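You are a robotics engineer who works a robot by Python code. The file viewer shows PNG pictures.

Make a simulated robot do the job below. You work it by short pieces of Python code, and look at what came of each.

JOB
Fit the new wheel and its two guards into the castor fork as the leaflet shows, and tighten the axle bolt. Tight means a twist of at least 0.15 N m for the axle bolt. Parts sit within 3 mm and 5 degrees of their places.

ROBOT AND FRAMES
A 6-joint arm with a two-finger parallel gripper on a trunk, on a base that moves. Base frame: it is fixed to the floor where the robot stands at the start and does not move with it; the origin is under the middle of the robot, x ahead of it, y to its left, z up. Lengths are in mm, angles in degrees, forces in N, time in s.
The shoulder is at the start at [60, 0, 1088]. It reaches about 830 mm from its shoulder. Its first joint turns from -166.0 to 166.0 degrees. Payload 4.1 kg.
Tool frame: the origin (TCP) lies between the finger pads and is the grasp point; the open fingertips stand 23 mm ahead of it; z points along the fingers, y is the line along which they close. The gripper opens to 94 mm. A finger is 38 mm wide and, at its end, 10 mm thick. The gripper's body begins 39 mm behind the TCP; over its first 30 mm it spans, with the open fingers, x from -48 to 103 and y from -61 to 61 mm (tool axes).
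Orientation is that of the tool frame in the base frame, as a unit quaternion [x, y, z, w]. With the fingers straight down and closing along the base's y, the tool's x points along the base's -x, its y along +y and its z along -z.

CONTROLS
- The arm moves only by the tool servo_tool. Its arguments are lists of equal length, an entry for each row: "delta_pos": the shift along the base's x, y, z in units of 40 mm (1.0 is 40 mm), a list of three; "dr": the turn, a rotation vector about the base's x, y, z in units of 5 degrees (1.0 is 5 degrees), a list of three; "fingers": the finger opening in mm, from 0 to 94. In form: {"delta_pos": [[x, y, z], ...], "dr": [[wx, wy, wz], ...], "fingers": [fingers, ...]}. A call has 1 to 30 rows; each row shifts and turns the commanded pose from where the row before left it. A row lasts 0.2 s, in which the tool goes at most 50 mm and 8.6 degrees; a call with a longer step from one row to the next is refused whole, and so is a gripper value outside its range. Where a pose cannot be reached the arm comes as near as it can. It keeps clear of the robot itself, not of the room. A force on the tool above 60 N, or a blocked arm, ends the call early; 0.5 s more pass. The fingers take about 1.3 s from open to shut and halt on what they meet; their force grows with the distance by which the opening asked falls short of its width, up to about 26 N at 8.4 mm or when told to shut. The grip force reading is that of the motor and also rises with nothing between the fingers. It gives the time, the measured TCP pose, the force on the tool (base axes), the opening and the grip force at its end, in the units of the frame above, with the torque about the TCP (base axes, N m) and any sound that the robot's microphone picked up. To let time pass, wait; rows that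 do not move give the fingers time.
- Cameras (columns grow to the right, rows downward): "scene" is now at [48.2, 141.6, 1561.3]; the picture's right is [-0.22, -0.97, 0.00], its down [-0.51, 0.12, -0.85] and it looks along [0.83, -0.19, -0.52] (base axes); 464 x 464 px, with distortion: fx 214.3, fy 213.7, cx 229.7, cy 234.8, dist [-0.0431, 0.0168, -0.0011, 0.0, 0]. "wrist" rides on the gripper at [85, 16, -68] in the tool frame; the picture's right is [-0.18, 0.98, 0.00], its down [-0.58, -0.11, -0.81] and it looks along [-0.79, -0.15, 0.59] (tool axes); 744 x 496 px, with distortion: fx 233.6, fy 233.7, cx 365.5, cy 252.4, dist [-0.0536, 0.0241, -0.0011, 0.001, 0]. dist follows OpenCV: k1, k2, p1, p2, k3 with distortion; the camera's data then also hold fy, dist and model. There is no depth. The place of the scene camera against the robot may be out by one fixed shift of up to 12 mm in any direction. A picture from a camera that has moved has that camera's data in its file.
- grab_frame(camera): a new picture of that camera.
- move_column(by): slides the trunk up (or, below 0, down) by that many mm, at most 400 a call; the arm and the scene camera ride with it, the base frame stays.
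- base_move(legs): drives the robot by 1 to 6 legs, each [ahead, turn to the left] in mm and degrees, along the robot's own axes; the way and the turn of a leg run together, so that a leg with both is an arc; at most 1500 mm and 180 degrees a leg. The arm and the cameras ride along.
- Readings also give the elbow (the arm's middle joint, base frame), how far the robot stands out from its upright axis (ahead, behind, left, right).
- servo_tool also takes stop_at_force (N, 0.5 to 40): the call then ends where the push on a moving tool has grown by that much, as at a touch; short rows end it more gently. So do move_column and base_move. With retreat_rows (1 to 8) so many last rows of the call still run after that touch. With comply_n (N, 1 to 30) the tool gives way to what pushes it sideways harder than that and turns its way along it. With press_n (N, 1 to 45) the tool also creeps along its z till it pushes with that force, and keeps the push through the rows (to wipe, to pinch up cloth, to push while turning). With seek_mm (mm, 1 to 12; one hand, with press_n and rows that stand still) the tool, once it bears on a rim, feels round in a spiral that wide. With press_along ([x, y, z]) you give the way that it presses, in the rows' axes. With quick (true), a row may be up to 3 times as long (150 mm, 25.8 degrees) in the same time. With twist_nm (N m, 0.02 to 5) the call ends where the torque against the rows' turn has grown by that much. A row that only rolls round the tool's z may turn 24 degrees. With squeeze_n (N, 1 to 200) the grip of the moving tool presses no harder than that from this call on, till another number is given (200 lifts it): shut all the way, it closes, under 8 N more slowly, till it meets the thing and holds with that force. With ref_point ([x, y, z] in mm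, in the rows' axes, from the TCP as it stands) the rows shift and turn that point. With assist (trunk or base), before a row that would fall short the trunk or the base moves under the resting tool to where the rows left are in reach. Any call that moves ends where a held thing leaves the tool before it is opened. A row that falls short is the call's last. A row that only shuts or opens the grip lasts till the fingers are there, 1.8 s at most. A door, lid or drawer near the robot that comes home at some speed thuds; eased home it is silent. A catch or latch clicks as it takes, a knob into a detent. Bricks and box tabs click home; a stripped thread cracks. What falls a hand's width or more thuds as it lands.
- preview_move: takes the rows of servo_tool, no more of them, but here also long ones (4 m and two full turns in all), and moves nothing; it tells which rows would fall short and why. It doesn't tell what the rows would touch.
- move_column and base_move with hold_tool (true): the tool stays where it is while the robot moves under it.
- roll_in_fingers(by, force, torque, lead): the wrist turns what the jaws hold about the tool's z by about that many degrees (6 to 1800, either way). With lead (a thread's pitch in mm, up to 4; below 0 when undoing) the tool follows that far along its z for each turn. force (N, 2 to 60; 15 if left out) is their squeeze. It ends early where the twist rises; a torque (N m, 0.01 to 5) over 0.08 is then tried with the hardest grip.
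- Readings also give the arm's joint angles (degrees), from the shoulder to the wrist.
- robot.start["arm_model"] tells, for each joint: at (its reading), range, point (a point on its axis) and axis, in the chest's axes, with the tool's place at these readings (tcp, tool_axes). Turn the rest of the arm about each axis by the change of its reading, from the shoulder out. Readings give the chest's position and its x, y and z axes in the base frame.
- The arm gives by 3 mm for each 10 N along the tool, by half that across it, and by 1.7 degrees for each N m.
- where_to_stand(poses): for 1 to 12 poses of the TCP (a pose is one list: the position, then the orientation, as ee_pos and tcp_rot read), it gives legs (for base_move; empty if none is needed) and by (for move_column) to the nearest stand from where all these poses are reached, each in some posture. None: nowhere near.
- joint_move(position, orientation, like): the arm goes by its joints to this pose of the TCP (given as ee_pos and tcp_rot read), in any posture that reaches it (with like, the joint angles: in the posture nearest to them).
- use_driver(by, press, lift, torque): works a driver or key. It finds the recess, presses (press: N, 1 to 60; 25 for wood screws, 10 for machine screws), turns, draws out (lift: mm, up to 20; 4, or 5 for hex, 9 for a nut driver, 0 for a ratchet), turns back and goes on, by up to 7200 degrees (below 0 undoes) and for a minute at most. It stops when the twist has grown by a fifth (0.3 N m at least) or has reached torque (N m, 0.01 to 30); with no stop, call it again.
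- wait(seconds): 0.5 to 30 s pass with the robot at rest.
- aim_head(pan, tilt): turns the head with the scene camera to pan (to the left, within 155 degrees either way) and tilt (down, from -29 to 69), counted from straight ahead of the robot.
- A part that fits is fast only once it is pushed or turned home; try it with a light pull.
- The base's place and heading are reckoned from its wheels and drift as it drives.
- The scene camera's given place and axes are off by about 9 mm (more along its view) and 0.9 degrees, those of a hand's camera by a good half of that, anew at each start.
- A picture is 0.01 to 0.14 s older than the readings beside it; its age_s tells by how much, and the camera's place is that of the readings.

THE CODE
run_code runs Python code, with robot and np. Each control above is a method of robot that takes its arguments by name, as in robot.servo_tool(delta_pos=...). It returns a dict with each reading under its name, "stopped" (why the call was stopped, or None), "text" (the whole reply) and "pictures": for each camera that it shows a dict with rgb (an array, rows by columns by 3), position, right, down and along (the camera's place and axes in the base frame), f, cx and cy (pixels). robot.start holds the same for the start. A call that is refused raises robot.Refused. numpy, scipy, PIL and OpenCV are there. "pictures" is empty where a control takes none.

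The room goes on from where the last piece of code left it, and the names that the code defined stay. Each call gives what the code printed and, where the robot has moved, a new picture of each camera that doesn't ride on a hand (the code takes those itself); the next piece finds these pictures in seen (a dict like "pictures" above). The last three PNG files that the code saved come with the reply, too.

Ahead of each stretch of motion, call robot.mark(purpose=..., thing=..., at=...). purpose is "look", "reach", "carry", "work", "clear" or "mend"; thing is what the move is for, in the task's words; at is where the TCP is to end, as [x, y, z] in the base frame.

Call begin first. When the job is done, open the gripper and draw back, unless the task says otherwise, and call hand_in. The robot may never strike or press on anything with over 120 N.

Request:
begin()

```text
The code runs in /workdir/runs/start0.
time_s: 0.0
ee_pos: [278.2, -300.8, 1096.9]
tcp_rot: [0.0, 1.0, 0.0, 0.0]
ft_force: [0.2, -0.1, 0.1]
moment: [0.0, 0.01, -0.02]
grip_width: 94.2
gripper_force: 0.0
joint angles: [54.1, 3.8, 0.0, 113.8, 0.0, 62.4, -54.1]
elbow: [92.1, -45.2, 1402.8]
trunk travel left (down, up): [-518.0, 72.0]
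robot x, y, heading: [1.7, 1.1, 0.0]
stands out: [331.0, 255.0, 274.0, 362.0]
chest position: [0.0, -1.0, 1088.8]
chest axes: [[1.0, 0.0, 0.0], [0.0, 1.0, 0.0], [0.0, 0.0, 1.0]]
head pan, tilt: [-12.9, 31.4]
at 0 s; pictures: scene
```

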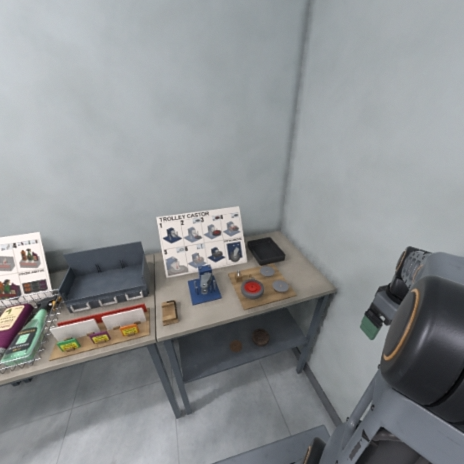

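```python
import numpy as np, cv2
from PIL import Image
s=robot.start
print({k:v for k,v in s.items() if k not in('pictures','text')})
p=s['pictures']['scene']
print({k:v for k,v in p.items() if k!='rgb'})
im=p['rgb']
Image.fromarray(im[195:335,140:340]).resize((1200,840),Image.LANCZOS).save('a.png')
w=robot.grab_frame(camera='wrist')
print(w.keys()); print(w['text'])
Image.fromarray(w['pictures']['wrist']['rgb']).save('w.png')
```

```text
{'stopped': None, 'time_s': 0.0, 'ee_pos': [278.2, -300.8, 1096.9], 'tcp_rot': [0.0, 1.0, 0.0, 0.0], 'ft_force': [0.2, -0.1, 0.1], 'moment': [0.0, 0.01, -0.02], 'grip_width': 94.2, 'gripper_force': 0.0, 'joint angles': [54.1, 3.8, 0.0, 113.8, 0.0, 62.4, -54.1], 'elbow': [92.1, -45.2, 1402.8], 'trunk travel left (down, up)': [-518.0, 72.0], 'robot x, y, heading': [1.7, 1.1, 0.0], 'stands out': [331.0, 255.0, 274.0, 362.0], 'chest position': [0.0, -1.0, 1088.8], 'chest axes': [[1.0, 0.0, 0.0], [0.0, 1.0, 0.0], [0.0, 0.0, 1.0]], 'head pan, tilt': [-12.9, 31.4], 'arm_model': {'at': [54.08, 3.79, 0.0, 113.8, 0.0, 62.41, -54.08], 'range': [[-164.0, 164.0], [-84.0, 118.0], [0.0, 0.0], [2.0, 147.0], [-164.0, 164.0], [-115.0, 115.0], [-172.0, 172.0]], 'point': [[60.0, 0.0, -160.8], [60.0, 0.0, 0.1], [63.7, -5.0, 93.5], [93.3, -46.0, 309.2], [159.2, -136.9, 291.3], [278.3, -301.3, 185.3], [278.3, -301.3, 115.3]], 'axis': [[0.0, 0.0, -1.0], [0.8099, 0.5866, 0.0], [0.0, 0.0, 0.0], [0.8099, 0.5866, 0.0], [0.5199, -0.7178, -0.4632], [0.8098, 0.5867, -0.0001], [-0.0001, -0.0001, -1.0]], 'slides': [False, False, False, False, False, False, False], 'tcp': [278.3, -301.3, 8.3], 'tool_axes': [[-1.0, 0.0, 0.0001], [0.0, 1.0, -0.0001], [-0.0001, -0.0001, -1.0]]}}
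{'position': array([  48.2,  141.6, 1561.3]), 'right': array([-0.2236, -0.9747,  0.    ]), 'down': array([-0.5075,  0.1165, -0.8537]), 'along': array([ 0.8321, -0.1909, -0.5207]), 'f': 214.3, 'cx': 229.7, 'cy': 234.8, 'fy': 213.7, 'dist': array([-0.0431,  0.0168, -0.0011,  0.    ,  0.    ]), 'model': 'radial', 'age_s': 0.042}
dict_keys(['stopped', 'text', 'taken', 'pictures'])
taken
at 0 s; pictures: a.png, w.png
```

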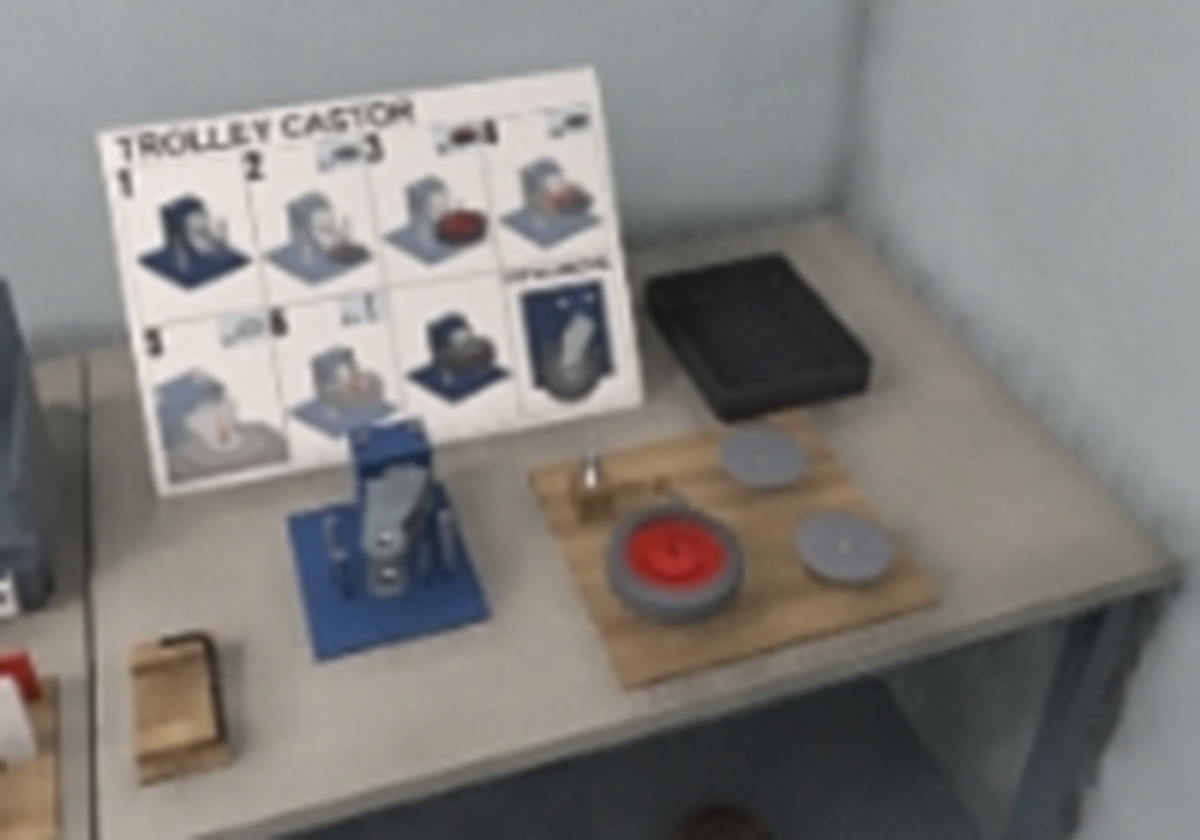

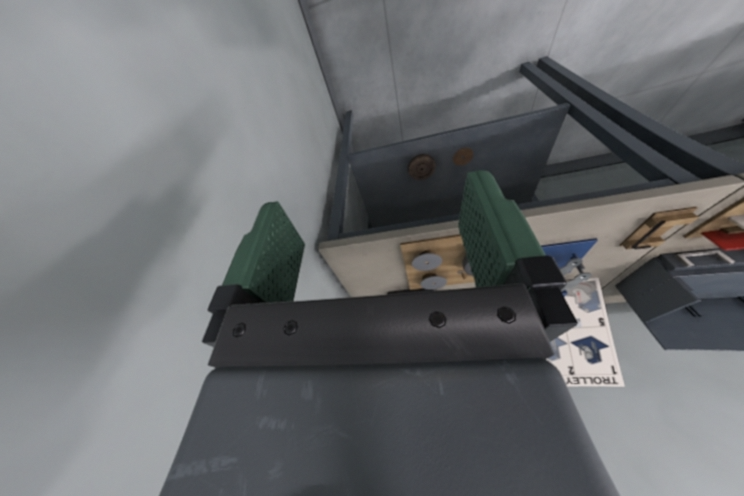

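```python
from scipy.spatial.transform import Rotation as R
def Kd(p):
    return np.array([[p['f'],0,p['cx']],[0,p['fy'],p['cy']],[0,0,1.]]), np.array(p['dist'],float)
def ray(p,u,v):
    K,d=Kd(p)
    x=cv2.undistortPointsIter(np.array([[[u,v]]],float),K,d,None,None,(3,100,1e-9))[0,0]
    r=x[0]*np.array(p['right'])+x[1]*np.array(p['down'])+np.array(p['along'])
    return np.array(p['position'],float), r/np.linalg.norm(r)
def onz(p,u,v,z):
    o,r=ray(p,u,v); return o+r*(z-o[2])/r[2]
def proj(p,X):
    X=np.atleast_2d(np.array(X,float))-np.array(p['position'])
    c=np.stack([X@np.array(p['right']),X@np.array(p['down']),X@np.array(p['along'])],1)
    K,d=Kd(p)
    return cv2.projectPoints(c.reshape(-1,1,3),np.zeros(3),np.zeros(3),K,d)[0].reshape(-1,2)
def tri(obs):
    A=np.zeros((3,3));b=np.zeros(3);rs=[]
    for p,u,v in obs:
        o,r=ray(p,u,v);M=np.eye(3)-np.outer(r,r);A+=M;b+=M@o;rs.append((o,M))
    X=np.linalg.solve(A,b)
    return X.round(1),[round(float(np.linalg.norm(M@(X-o))),1) for o,M in rs]
def crop(p,x0,y0,x1,y1,name,k=None,grid=True):
    im=p['rgb'] if isinstance(p,dict) else p
    if k is None: k=max(1,int(min(1200/(x1-x0),1000/(y1-y0))))
    c=cv2.resize(np.ascontiguousarray(im[y0:y1,x0:x1]),None,fx=k,fy=k,interpolation=cv2.INTER_CUBIC)
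    if grid:
        st=10 if k>=5 else (20 if k>=3 else 50)
        for x in range((x0//st+1)*st,x1,st):
            X=int((x-x0+.5)*k); cv2.line(c,(X,0),(X,8),(255,255,0),1); cv2.putText(c,str(x),(X-12,20),0,.38,(255,255,0),1)
        for y in range((y0//st+1)*st,y1,st):
            Y=int((y-y0+.5)*k); cv2.line(c,(0,Y),(8,Y),(255,255,0),1); cv2.putText(c,str(y),(10,Y+4),0,.38,(255,255,0),1)
    Image.fromarray(c).save(name); return k
S0=p; W0=w['pictures']['wrist']
print({k:v for k,v in W0.items() if k!='rgb'})
print('table corner',tri([(S0,336,289),(W0,318,243)]))
print('mat corner',tri([(S0,296,295),(W0,400,244)]))
print('guard',tri([(S0,280.5,286),(W0,427,261)]))
print('leaflet TL',tri([(S0,156,216.5),(W0,624,386)]))
crop(W0,300,140,744,400,'w.png')
```

```text
{'position': array([ 191.6, -285.1, 1165.3]), 'right': array([ 1.841e-01,  9.829e-01, -9.000e-04]), 'down': array([ 0.5809, -0.1081,  0.8067]), 'along': array([ 0.7928, -0.149 , -0.5909]), 'f': 233.6, 'cx': 365.5, 'cy': 252.4, 'fy': 233.7, 'dist': array([-0.0536,  0.0241, -0.0011,  0.001 ,  0.    ]), 'model': 'radial', 'age_s': 0.031}
table corner (array([ 624.2, -494. ,  815.8]), [16.9, 16.9])
mat corner (array([ 624.4, -288.5,  838.7]), [8.1, 8.1])
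guard (array([ 668.5, -230.6,  864. ]), [8.4, 8.4])
leaflet TL (array([1045.3,  285.1, 1091.4]), [2.0, 2.0])
at 0 s; pictures: w.png
```

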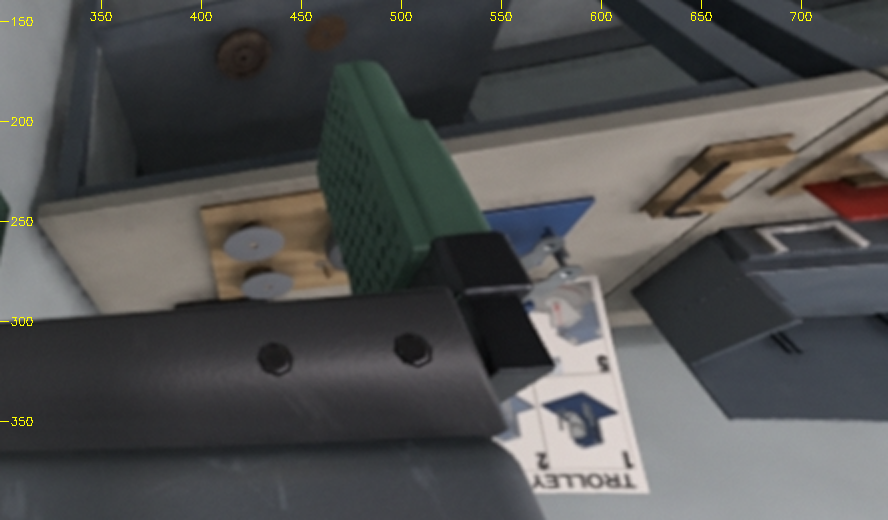

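```python
def A(x,y): return 140+(x+.5)/6-.5,195+(y+.5)/6-.5
for n,(x,y) in dict(plateFL=(317,660),plateFR=(490,617),plateBL=(288,517),matFL=(625,688),matFR=(940,601),matBL=(530,470),key=(180,700),wheel=(677,580),leafBL=(162,497),leafBR=(645,405),tabR=(1180,567),tabM=(200,838),tabBack=(835,218)).items():
    print(n,onz(S0,*A(x,y),840).round())
print(onz(S0,157,338,840), onz(S0,5,380,840))
print('floor',onz(S0,177,417,0),onz(S0,300,373,0),onz(S0,340,425,0),onz(S0,325,426,300))
crop(S0,100,190,400,464,'a.png')
```

```text
plateFL [682. 158. 840.]
plateFR [694.  31. 840.]
plateBL [832. 169. 840.]
matFL [611. -47. 840.]
matFR [ 634. -297.  840.]
matBL [844. -32. 840.]
key [668. 252. 840.]
wheel [ 699. -113.  840.]
leafBL [878. 268. 840.]
leafBR [ 906. -151.  840.]
tabR [ 622. -493.  840.]
tabM [558. 240. 840.]
tabBack [1176. -453.  840.]
[555.16083892 296.4947845  840.        ] [511.09833942 748.4453821  840.        ]
floor [594.22718962 335.19233271   0.        ] [ 655.71254775 -492.11724315    0.        ] [ 344.54738042 -577.38801067    0.        ] [ 300.36674609 -369.15391679  300.        ]
at 0 s; pictures: a.png
```

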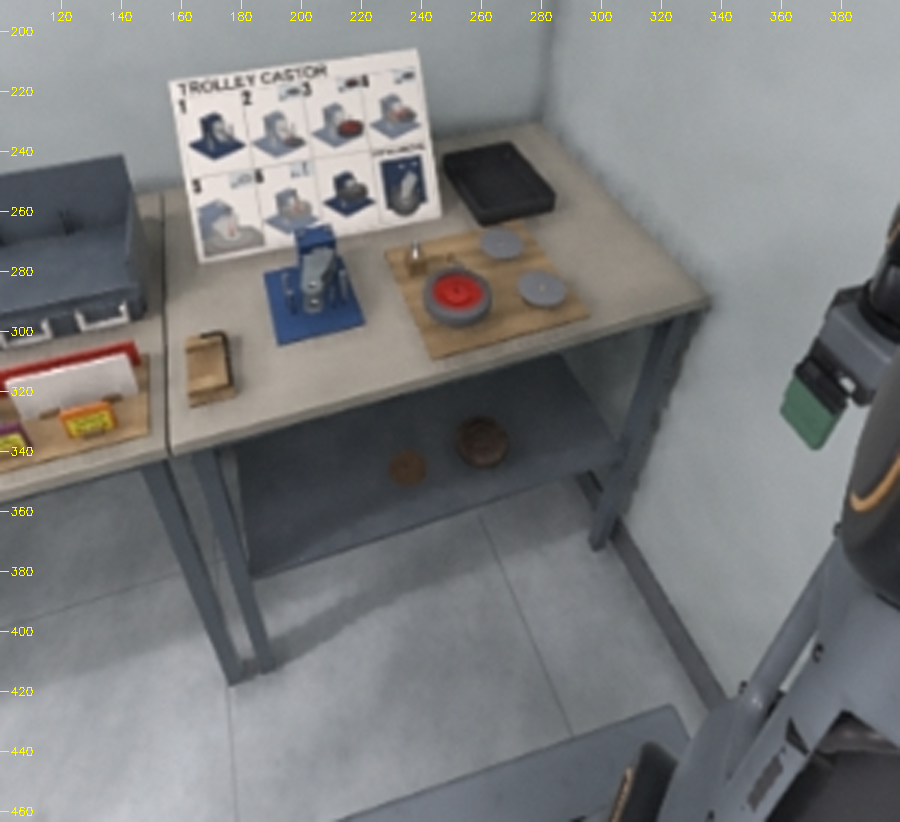

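```python
qd=[0,1,0,0]
def Rm(z,y):
    z=np.array(z,float);z/=np.linalg.norm(z);y=np.array(y,float);y-=z*(y@z);y/=np.linalg.norm(y)
    return R.from_matrix(np.stack([np.cross(y,z),y,z],1))
qh=Rm([1,0.08,0],[0,0,1]).as_quat().tolist()
for ps in ([[725,95,1000]+qd,[800,-65,890]+qd,[815,-220,870]+qd,[690,-235,870]+qd,[670,240,880]+qd,[725,95,1100]+qd],
           [[725,95,1000]+qd,[800,-65,890]+qd,[815,-220,870]+qd,[670,240,880]+qd,[680,90,920]+qh,[600,-110,920]+qh]):
    print(robot.where_to_stand(poses=ps)['text'])
fr=[robot.grab_frame(camera='scene')['pictures']['scene']['rgb'].astype(float) for i in range(8)]
m=np.mean(fr,0); print(np.std(fr,0).mean())
crop(m.astype(np.uint8),150,200,305,330,'a.png')
```

```text
legs: [[300.0, 0.0]]
by: 0.0
legs: [[225.0, 0.0], [0.0, 15.0]]
by: 0.0
0.7297546946766055
at 0 s; pictures: scene, a.png
```

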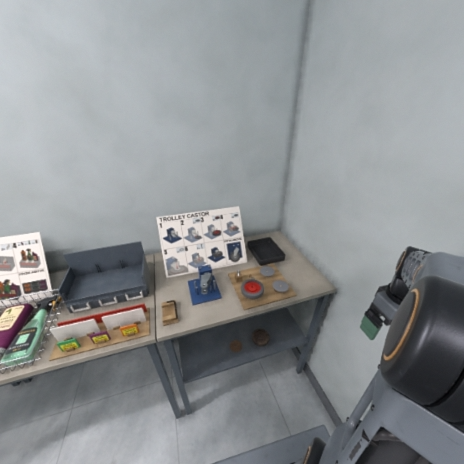

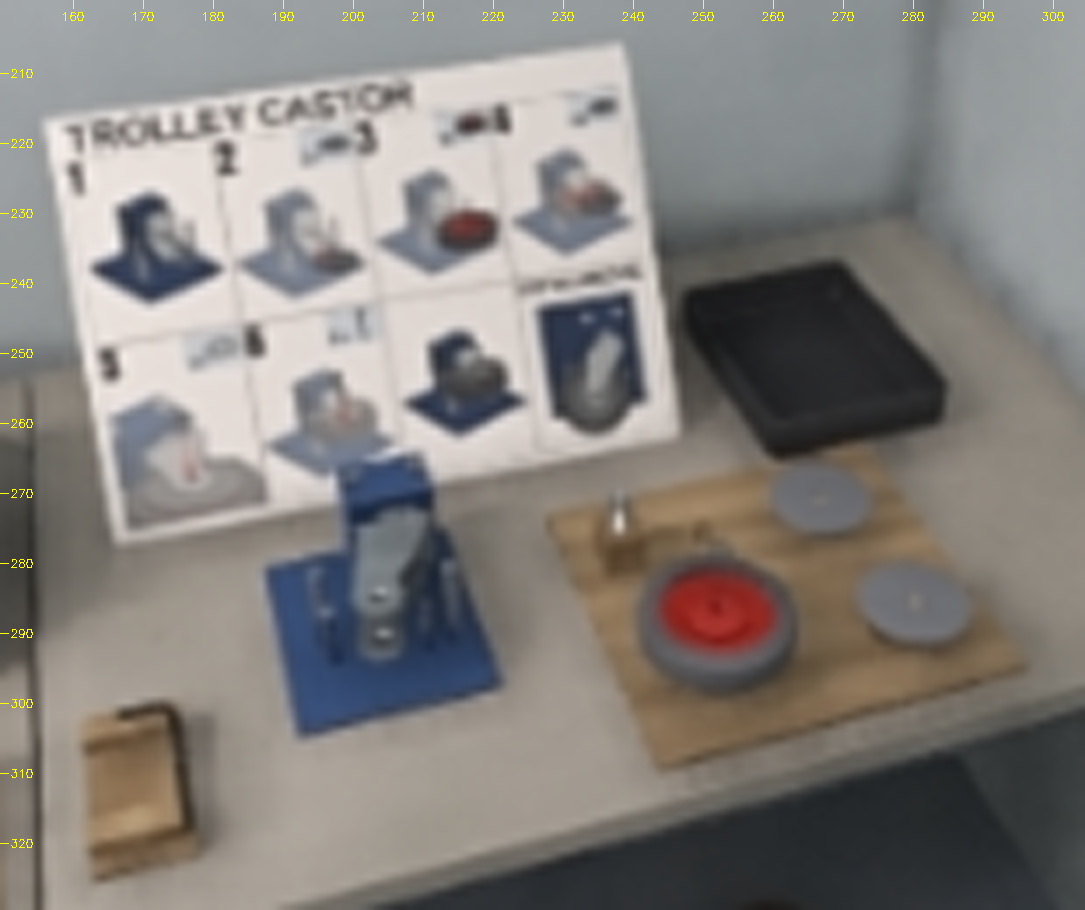

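```python
robot.mark(purpose='reach',thing='castor fork and its parts on the table',at=[498,-301,1097])
r=robot.base_move(legs=[[220,0]]); print(r['text'])
r=robot.aim_head(pan=-10,tilt=52); print(r['text'])
def grab(c,n=1):
    ps=[robot.grab_frame(camera=c)['pictures'][c] for i in range(n)]
    p=dict(ps[-1]); p['rgb']=np.round(np.mean([q['rgb'].astype(float) for q in ps],0)).astype(np.uint8); return p
S1=grab('scene',4); W1=grab('wrist',4)
print({k:v for k,v in S1.items() if k!='rgb'})
crop(S1,130,120,350,300,'a.png'); Image.fromarray(W1['rgb']).save('w.png')
```

```text
time_s: 1.7
ee_pos: [496.5, -301.9, 1096.8]
tcp_rot: [-0.001, 1.0, 0.0, 0.0]
ft_force: [0.1, 0.2, 1.0]
moment: [0.02, 0.0, 0.04]
grip_width: 94.2
gripper_force: 0.1
joint angles: [54.1, 3.8, 0.0, 113.8, 0.0, 62.4, -54.1]
elbow: [309.9, -47.2, 1397.6]
trunk travel left (down, up): [-518.0, 72.0]
robot x, y, heading: [218.5, -0.2, 0.1]
stands out: [331.0, 255.0, 274.0, 362.0]
chest position: [218.3, -1.3, 1088.4]
chest axes: [[1.0, 0.0016, 0.0006], [-0.0016, 1.0, 0.0], [-0.0006, 0.0, 1.0]]
head pan, tilt: [-12.9, 31.4]
time_s: 3.0
ee_pos: [496.7, -301.8, 1096.6]
tcp_rot: [-0.001, 1.0, 0.0, 0.0]
ft_force: [0.4, 0.8, -0.2]
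moment: [0.03, 0.0, -0.03]
grip_width: 94.2
gripper_force: 0.1
joint angles: [54.1, 3.8, 0.0, 113.8, 0.0, 62.4, -54.1]
elbow: [309.9, -47.2, 1397.6]
trunk travel left (down, up): [-518.0, 72.0]
robot x, y, heading: [218.1, -0.2, 0.1]
stands out: [331.0, 255.0, 276.0, 362.0]
chest position: [218.5, -1.3, 1088.4]
chest axes: [[1.0, 0.0016, 0.0], [-0.0016, 1.0, 0.0], [0.0, 0.0, 1.0]]
head pan, tilt: [-10.1, 52.0]
{'position': array([ 247. ,  149.7, 1524.7]), 'right': array([-0.1734, -0.9849,  0.    ]), 'down': array([-0.7761,  0.1367, -0.6156]), 'along': array([ 0.6063, -0.1067, -0.7881]), 'f': 214.3, 'cx': 229.7, 'cy': 234.8, 'fy': 213.7, 'dist': array([-0.0431,  0.0168, -0.0011,  0.    ,  0.    ]), 'model': 'radial', 'age_s': 0.042}
at 3 s; pictures: scene, a.png, w.png
```

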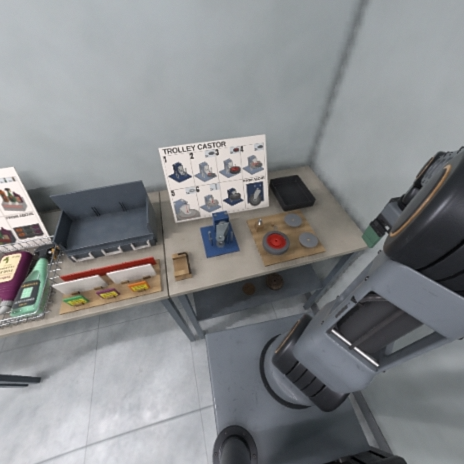

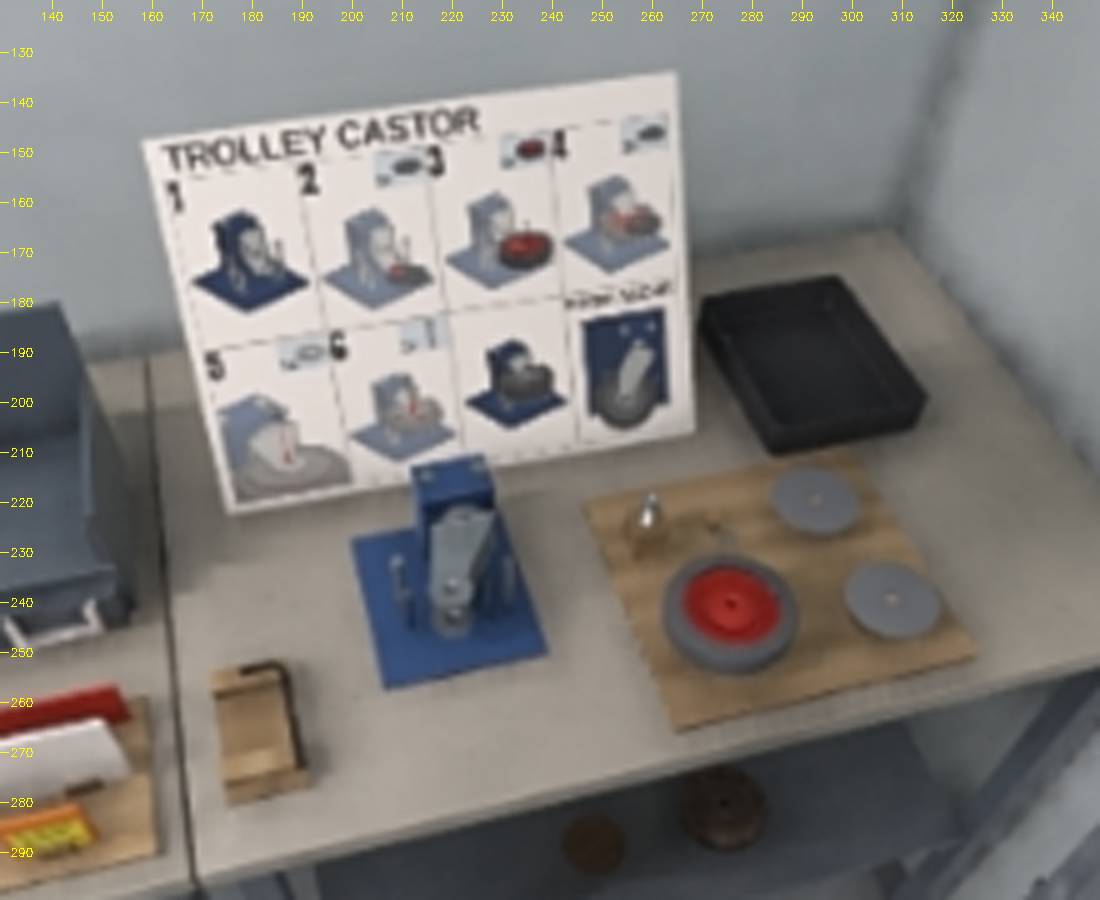

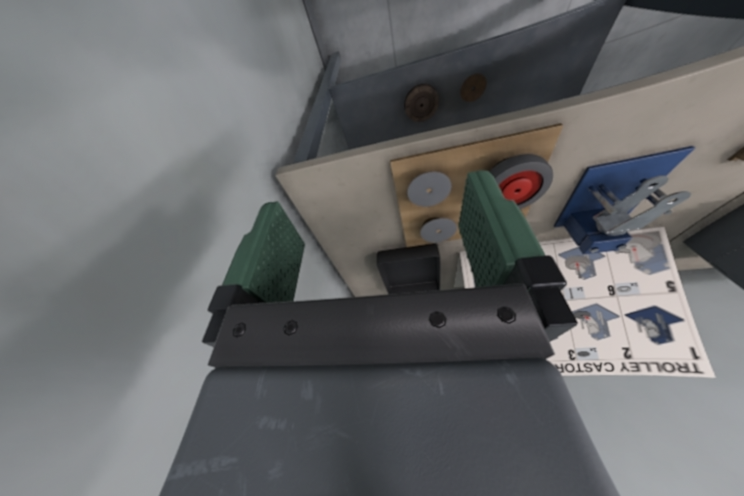

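```python
crop(W1,540,120,730,280,'a.png')
crop(W1,370,110,580,260,'b.png')
Image.fromarray(W1['rgb'][215:390,540:730][::-1,::-1]).resize((1140,1050),Image.BICUBIC).save('c.png')
print('guardA',tri([(W0,427,261),(W1,429.5,189.5)]),tri([(W0,427,261),(W1,429.5,189.5),(S1,308,239.5)]))
print('matFR',tri([(W0,400,244),(W1,390,162)]),tri([(W0,400,244),(W1,390,162),(S1,325,251)]))
print('plateFL',tri([(W0,596,238.5),(W1,693.5,147)]),tri([(W0,596,238.5),(W1,693.5,147),(S1,206.5,257)]))
print('wheel',tri([(W1,520,189.5),(S1,275.7,240.4)]))
print('top hole',tri([(W1,677,198),(S1,220,237.5)]))
```

```text
guardA (array([ 683.6, -224.9,  845.2]), [0.5, 0.5]) (array([ 674.4, -229.1,  858.6]), [6.9, 2.2, 9.0])
matFR (array([ 634.6, -285.7,  821.6]), [0.7, 0.7]) (array([ 627.7, -287.7,  834.1]), [6.3, 1.6, 7.7])
plateFL (array([691.9, 167.6, 826.8]), [0.8, 0.8]) (array([688.4, 162.2, 830.9]), [2.1, 0.7, 1.7])
wheel (array([676.9, -98.2, 887.4]), [4.1, 4.1])
top hole (array([707.1, 104. , 914.5]), [2.6, 2.6])
at 3 s; pictures: a.png, b.png, c.png
```

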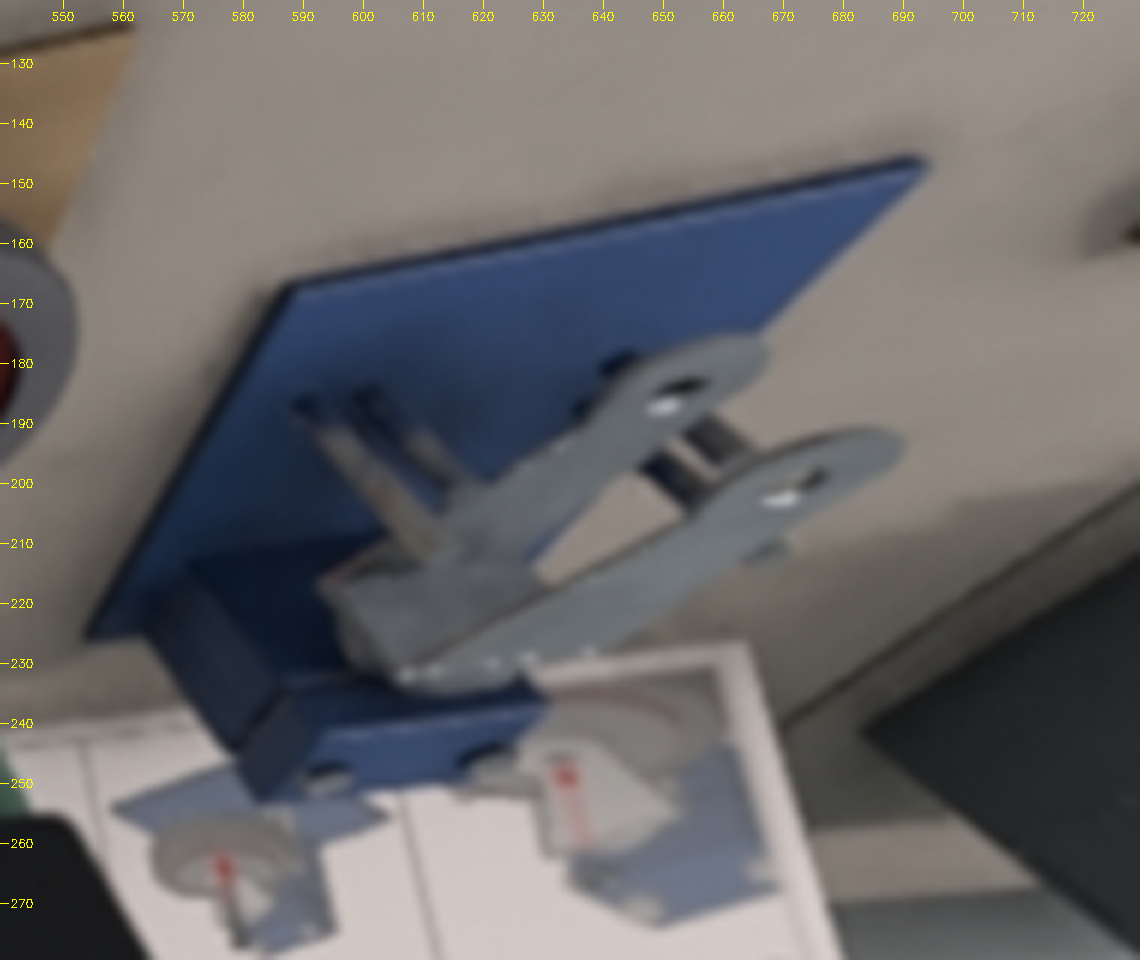

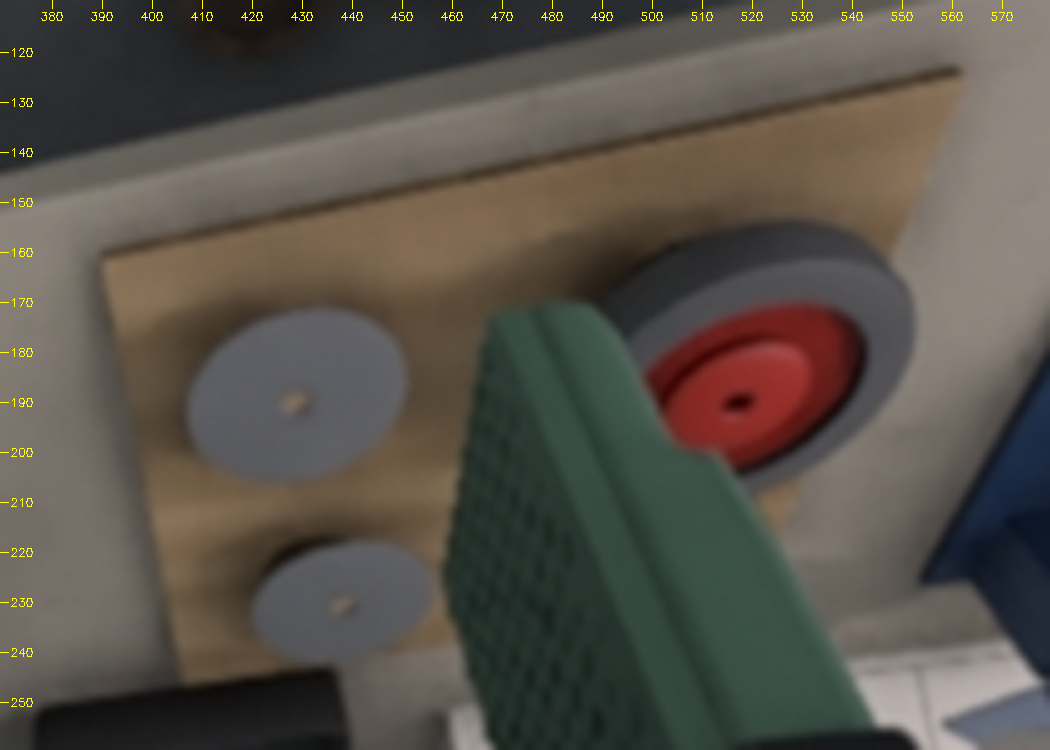

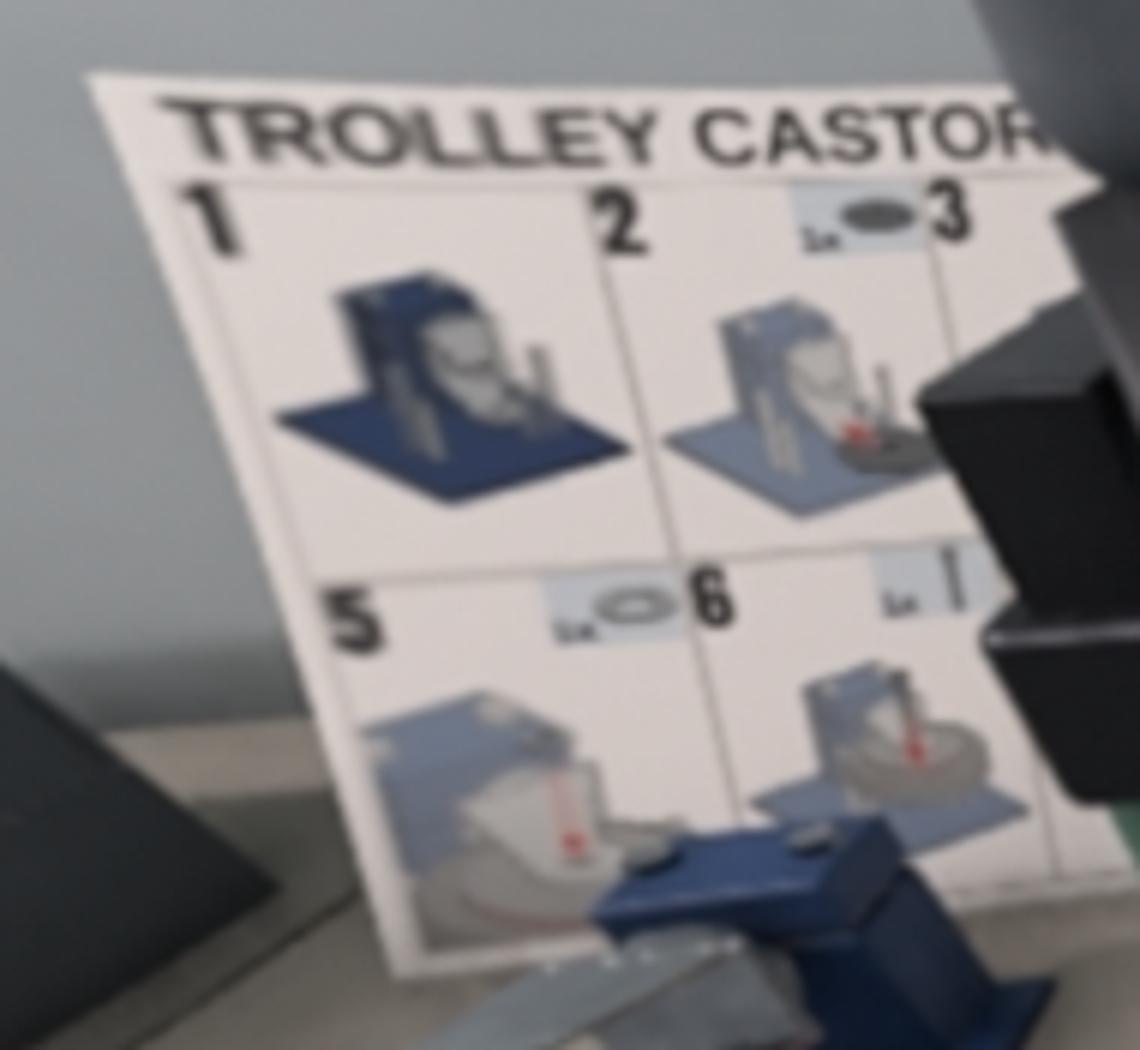

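```python
last=r
def upd(r):
    global last
    if 'ee_pos' in r: last=r
    return r
def cur(): return np.array(last['ee_pos'],float), R.from_quat(last['tcp_rot'])
RD=R.from_quat([0,1,0,0])
def ori(yaw=0,pitch=0,roll=0):
    # pitch>0: fingers lean forward; roll about the tool's z
    return R.from_euler('z',yaw,degrees=True)*R.from_euler('y',-pitch,degrees=True)*RD*R.from_euler('z',roll,degrees=True)
G=[94.]
def rows(wps,g=None,v=35.,w=7.,start=None,ease=True):
    P,Q=start or cur()
    Ps=[P];Qs=[Q]
    for p,q in wps:
        Ps.append(np.array(p,float));Qs.append(q if q is not None else Qs[-1])
    L=[max(np.linalg.norm(Ps[i+1]-Ps[i])/v,np.degrees((Qs[i+1]*Qs[i].inv()).magnitude())/w,1e-6) for i in range(len(wps))]
    T=sum(L);n=int(np.ceil(T))+(2 if (ease and T>1.5) else 0)
    wt=np.ones(n)
    if ease and n>=4: wt[0]=wt[-1]=.33;wt[1]=wt[-2]=.7
    ss=np.cumsum(wt)/wt.sum()*T; C=np.r_[0,np.cumsum(L)]
    dp=[];dr=[];pp,qq=P,Q
    for s_ in ss:
        i=min(np.searchsorted(C,s_-1e-9)-1,len(L)-1);i=max(i,0);t=min((s_-C[i])/L[i],1)
        p=Ps[i]+(Ps[i+1]-Ps[i])*t;q=R.from_rotvec((Qs[i+1]*Qs[i].inv()).as_rotvec()*t)*Qs[i]
        dp.append(((p-pp)/40).tolist());dr.append((np.degrees((q*qq.inv()).as_rotvec())/5).tolist());pp,qq=p,q
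    return dict(delta_pos=dp,dr=dr,fingers=[float(G[0] if g is None else g)]*n)
def brief(r):
    print('t',r['time_s'],'pos',r['ee_pos'],'q',r['tcp_rot'],'F',r['ft_force'],'M',r['moment'],'g',r['grip_width'],r['gripper_force'],'J',r['joint angles'],'stop',r['stopped'],{k:v for k,v in r.items() if k not in KEYS})
KEYS=set(robot.start.keys())
def go(wps,g=None,v=35.,w=7.,ease=True,**kw):
    a=rows(wps,g,v,w,ease=ease)
    if g is not None: G[0]=g
    n=len(a['dr'])
    for i in range(0,n,30):
        r=upd(robot.servo_tool(**{k:x[i:i+30] for k,x in a.items()},**kw))
        if r['stopped']: break
    brief(r); return r
def prev(wps,g=None):
    a=rows(wps,g,v=60,w=12,ease=False); print(robot.preview_move(**a)['text'])
WS={'W0':W0,'W1':W1}
def shot(name,n=3):
    p=grab('wrist',n); p['ee']=np.array(last['ee_pos']);p['q']=np.array(last['tcp_rot']);p['g']=last['grip_width'];WS[name]=p
    Image.fromarray(p['rgb']).resize((1488,992),Image.BICUBIC).save('w.png'); return p
prev([([600,-130,965],ori(0,20)),([640,40,975],ori(20,10)),([665,100,960],ori(0,0))])
robot.mark(purpose='look',thing='wheel, guards and castor fork',at=[600,-130,965])
r=go([([600,-130,965],ori(0,20))])
W2=shot('W2')
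```

```text
every row is in reach
t 5.2 pos [600.5, -130.7, 965.1] q [0.001, 0.985, -0.001, 0.172] F [0.0, 0.0, 0.1] M [-0.01, 0.04, 0.02] g 94.2 0.1 J [26.4, 7.5, 0.0, 139.3, 29.3, 17.4, -52.9] stop None {"joints allow a turn about the tool's z of": [220.0, -120.0]}
at 5 s; pictures: scene, w.png
```

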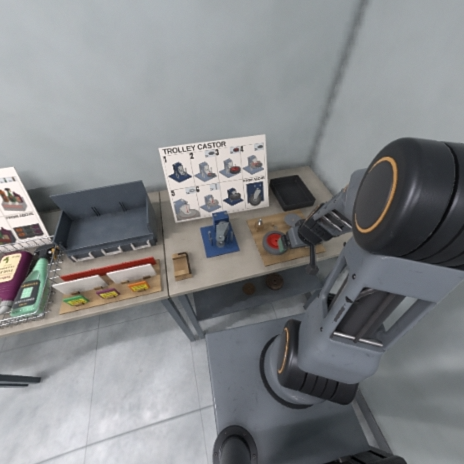

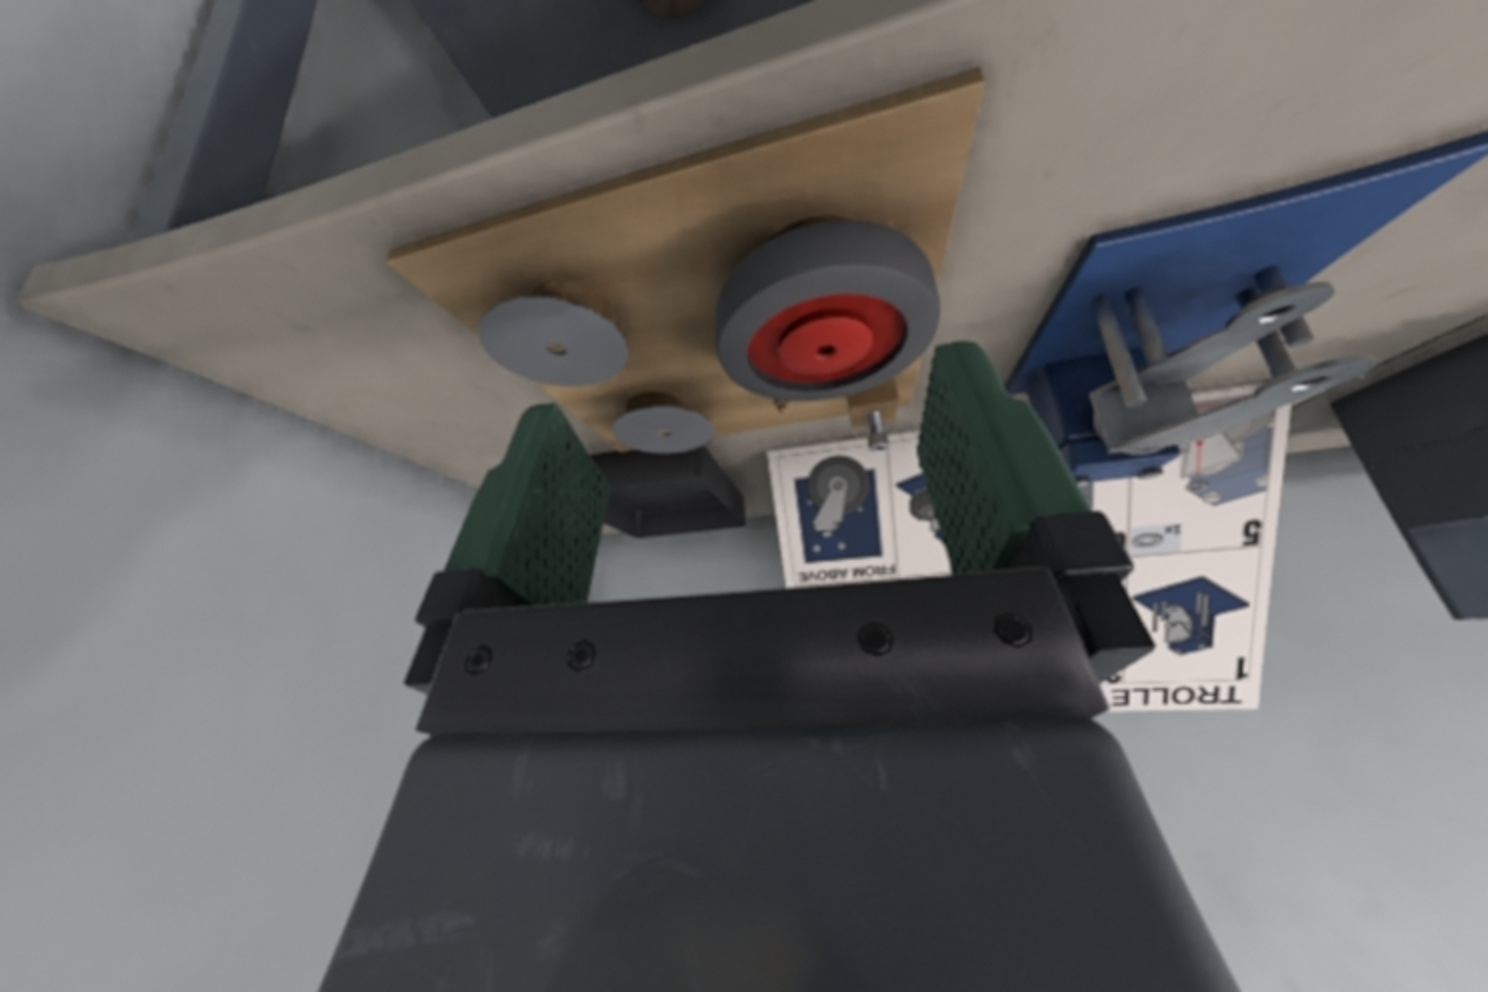

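```python
crop(W2,500,100,700,260,'a.png')
crop(W2,345,95,485,300,'b.png')
crop(W2,225,125,365,240,'c.png')
print('guardA',tri([(W1,428.3,190),(W2,278.3,174.2)]))
print('guardB',tri([(W1,438,230.5),(W2,332,216.3)]))
print('wheel',tri([(W1,517.2,190),(W2,413,174.6)]))
print('tophole',tri([(W1,672,201),(W2,653,190.5)]))
print('lowhole',tri([(W1,652.5,185.3),(W2,637.3,157)]))
print('plateFR',tri([(W1,588.5,168),(W2,548,121.5)]))
print('matFR',tri([(W1,390,162),(W2,193.5,131)]))
print('matFL',tri([(W1,562,124.5),(W2,491,39.5)]))
print('table',tri([(W1,275,176),(W2,9,151)]))
```

```text
guardA (array([ 679.2, -228.3,  852.7]), [1.1, 1.1])
guardB (array([ 785.1, -206.1,  854.2]), [1.2, 1.2])
wheel (array([680.5, -96.7, 878.1]), [0.1, 0.1])
tophole (array([717.4, 111. , 906.6]), [1.1, 1.1])
lowhole (array([713.3, 107. , 873.7]), [0.9, 0.9])
plateFR (array([695.6,  34.9, 832.4]), [0.0, 0.0])
matFR (array([ 631.7, -286.3,  828.3]), [1.2, 1.2])
matFL (array([611.5, -42.7, 833. ]), [0.4, 0.4])
table (array([ 628. , -488.6,  816.5]), [0.8, 0.8])
at 5 s; pictures: a.png, b.png, c.png
```

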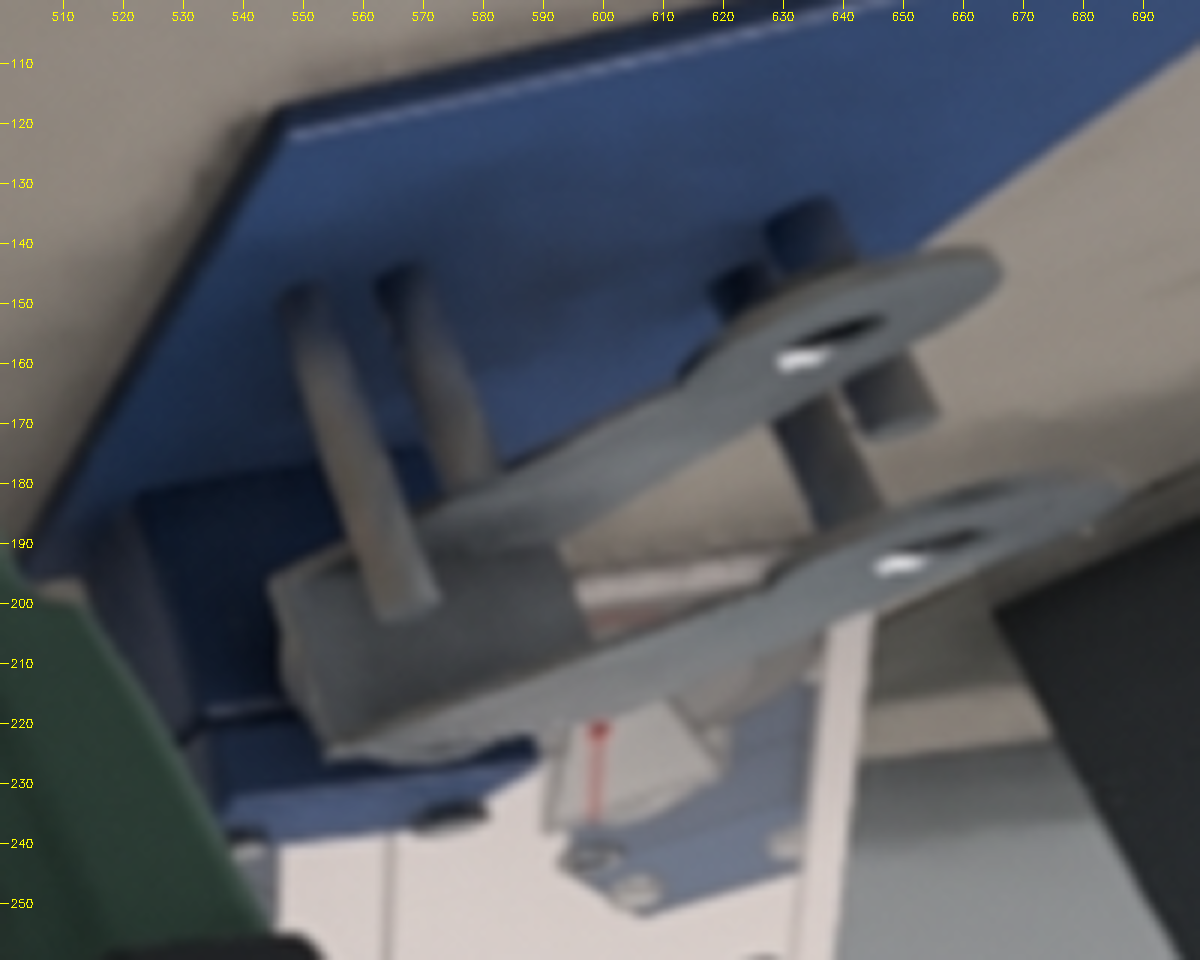

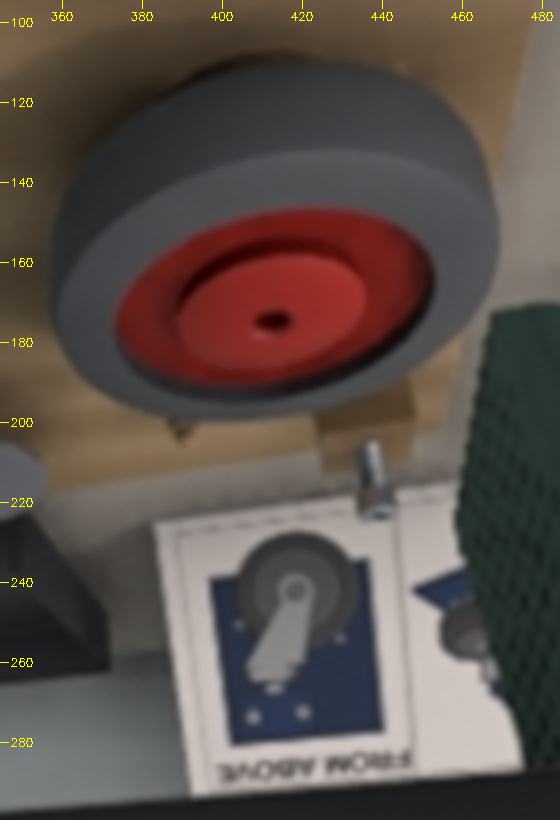

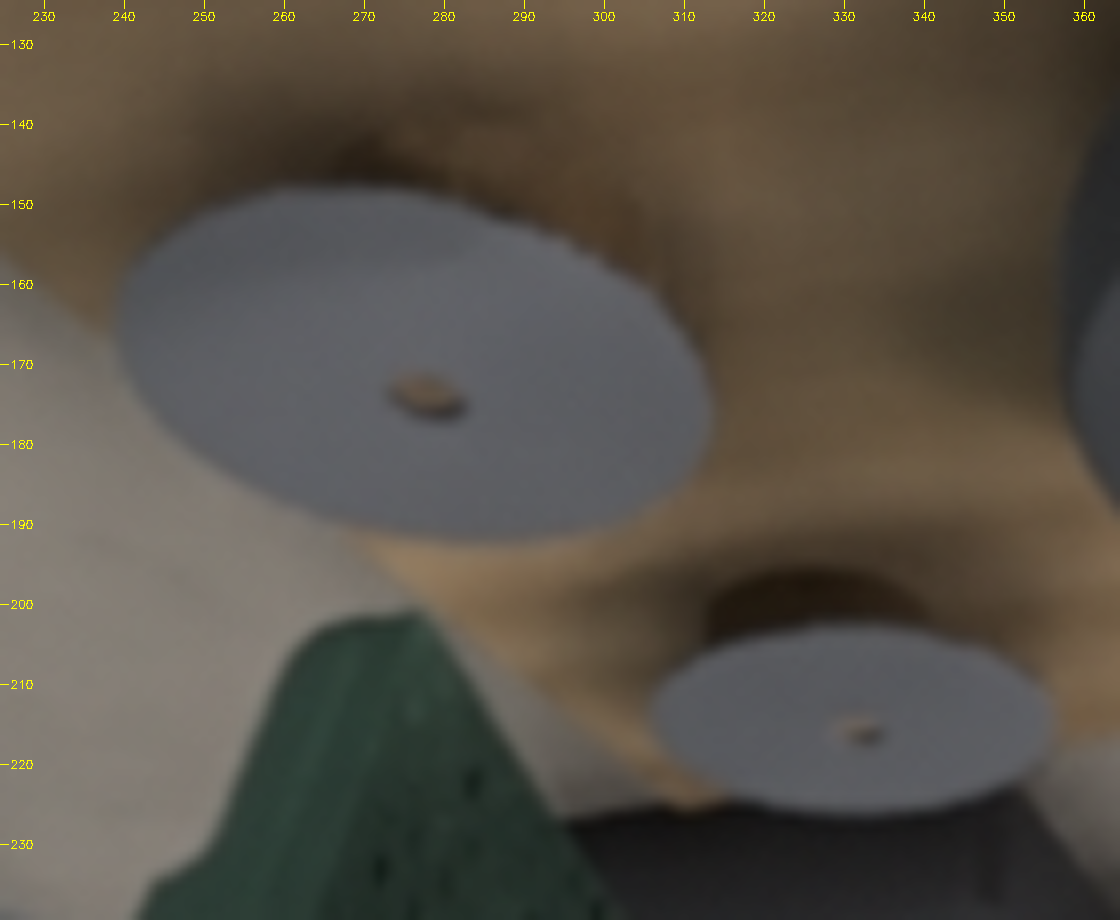

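```python
# nominal camera in the tool frame
def camT(p,ee,q):
    Rt=R.from_quat(q).as_matrix()
    return Rt.T@(np.array(p['position'])-ee), Rt.T@np.stack([p['right'],p['down'],p['along']],1)
c0,C0=camT(W2,W2['ee'],W2['q']); print(c0,C0)
print(camT(W0,np.array(s['ee_pos']),s['tcp_rot']))
def vcam(P,Q):
    p=dict(W2);M=Q.as_matrix();p['position']=np.array(P)+M@c0;B=M@C0;p['right'],p['down'],p['along']=B.T;return p
def circ(c,r,n=72,a0=0,a1=360): 
    a=np.radians(np.linspace(a0,a1,n));return np.array(c)+np.stack([r*np.cos(a),r*np.sin(a),0*a],1)
def draw(im,p,pts,col=(0,255,0),k=1,off=(0,0)):
    pts=np.array(pts,float)
    if ((pts-p['position'])@p['along']).min()<5: return
    uv=(proj(p,pts)-np.array(off)+.5)*k-.5
    cv2.polylines(im,[np.clip(uv*16,-1e7,1e7).astype(np.int32)],False,col,1,cv2.LINE_AA,4)
model=[circ([715,108,907],14),circ([715,108,875],14),circ([715,108,907],4),circ([715,108,875],4),circ([680,-97,878],50),circ([679,-228,853],35),circ([785,-206,853],35),circ([785,-30,880],6),circ([785,-105,845],8),circ([680,250,850],30)]
def sim(poses):
    ims=[]
    for P,Q in poses:
        im=W0['rgb'].copy();p=vcam(P,Q)
        for m_ in model: draw(im,p,m_,(255,0,0))
        ims.append(im)
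    if len(ims)%2: ims.append(ims[0]*0)
    Image.fromarray(np.vstack([np.hstack(ims[i:i+2]) for i in range(0,len(ims),2)])).save('a.png')
sim([([720,-40,960],ori(0,0)),([690,100,960],ori(0,5)),([720,40,970],ori(45,0)),([740,-60,945],ori(0,0))])
for u,v in [(358,170),(469,155),(425,131.5),(405,199.5)]: print(np.linalg.norm(onz(W2,u,v,877)[:2]-[680.5,-96.7]))
for u,v in [(239,166),(313.5,175),(266,147.5),(285,192.5)]: print(np.linalg.norm(onz(W2,u,v,853)[:2]-onz(W2,278.3,174.2,853)[:2]))
```

```text
[ 85.63797018  16.5005216  -69.24825522] [[-0.18494884 -0.58110517 -0.79255377]
 [ 0.98281033 -0.10752225 -0.15064378]
 [ 0.00242547 -0.80662192  0.59102375]]
(array([ 86.6,  15.7, -68.4]), array([[-1.841e-01, -5.809e-01, -7.928e-01],
       [ 9.829e-01, -1.081e-01, -1.490e-01],
       [ 9.000e-04, -8.067e-01,  5.909e-01]]))
49.455797443106015
47.21328036248977
48.40173422904749
46.2393216671206
35.90787561933478
35.20271448735696
37.99250821950437
34.82138068881747
at 5 s; pictures: a.png
```

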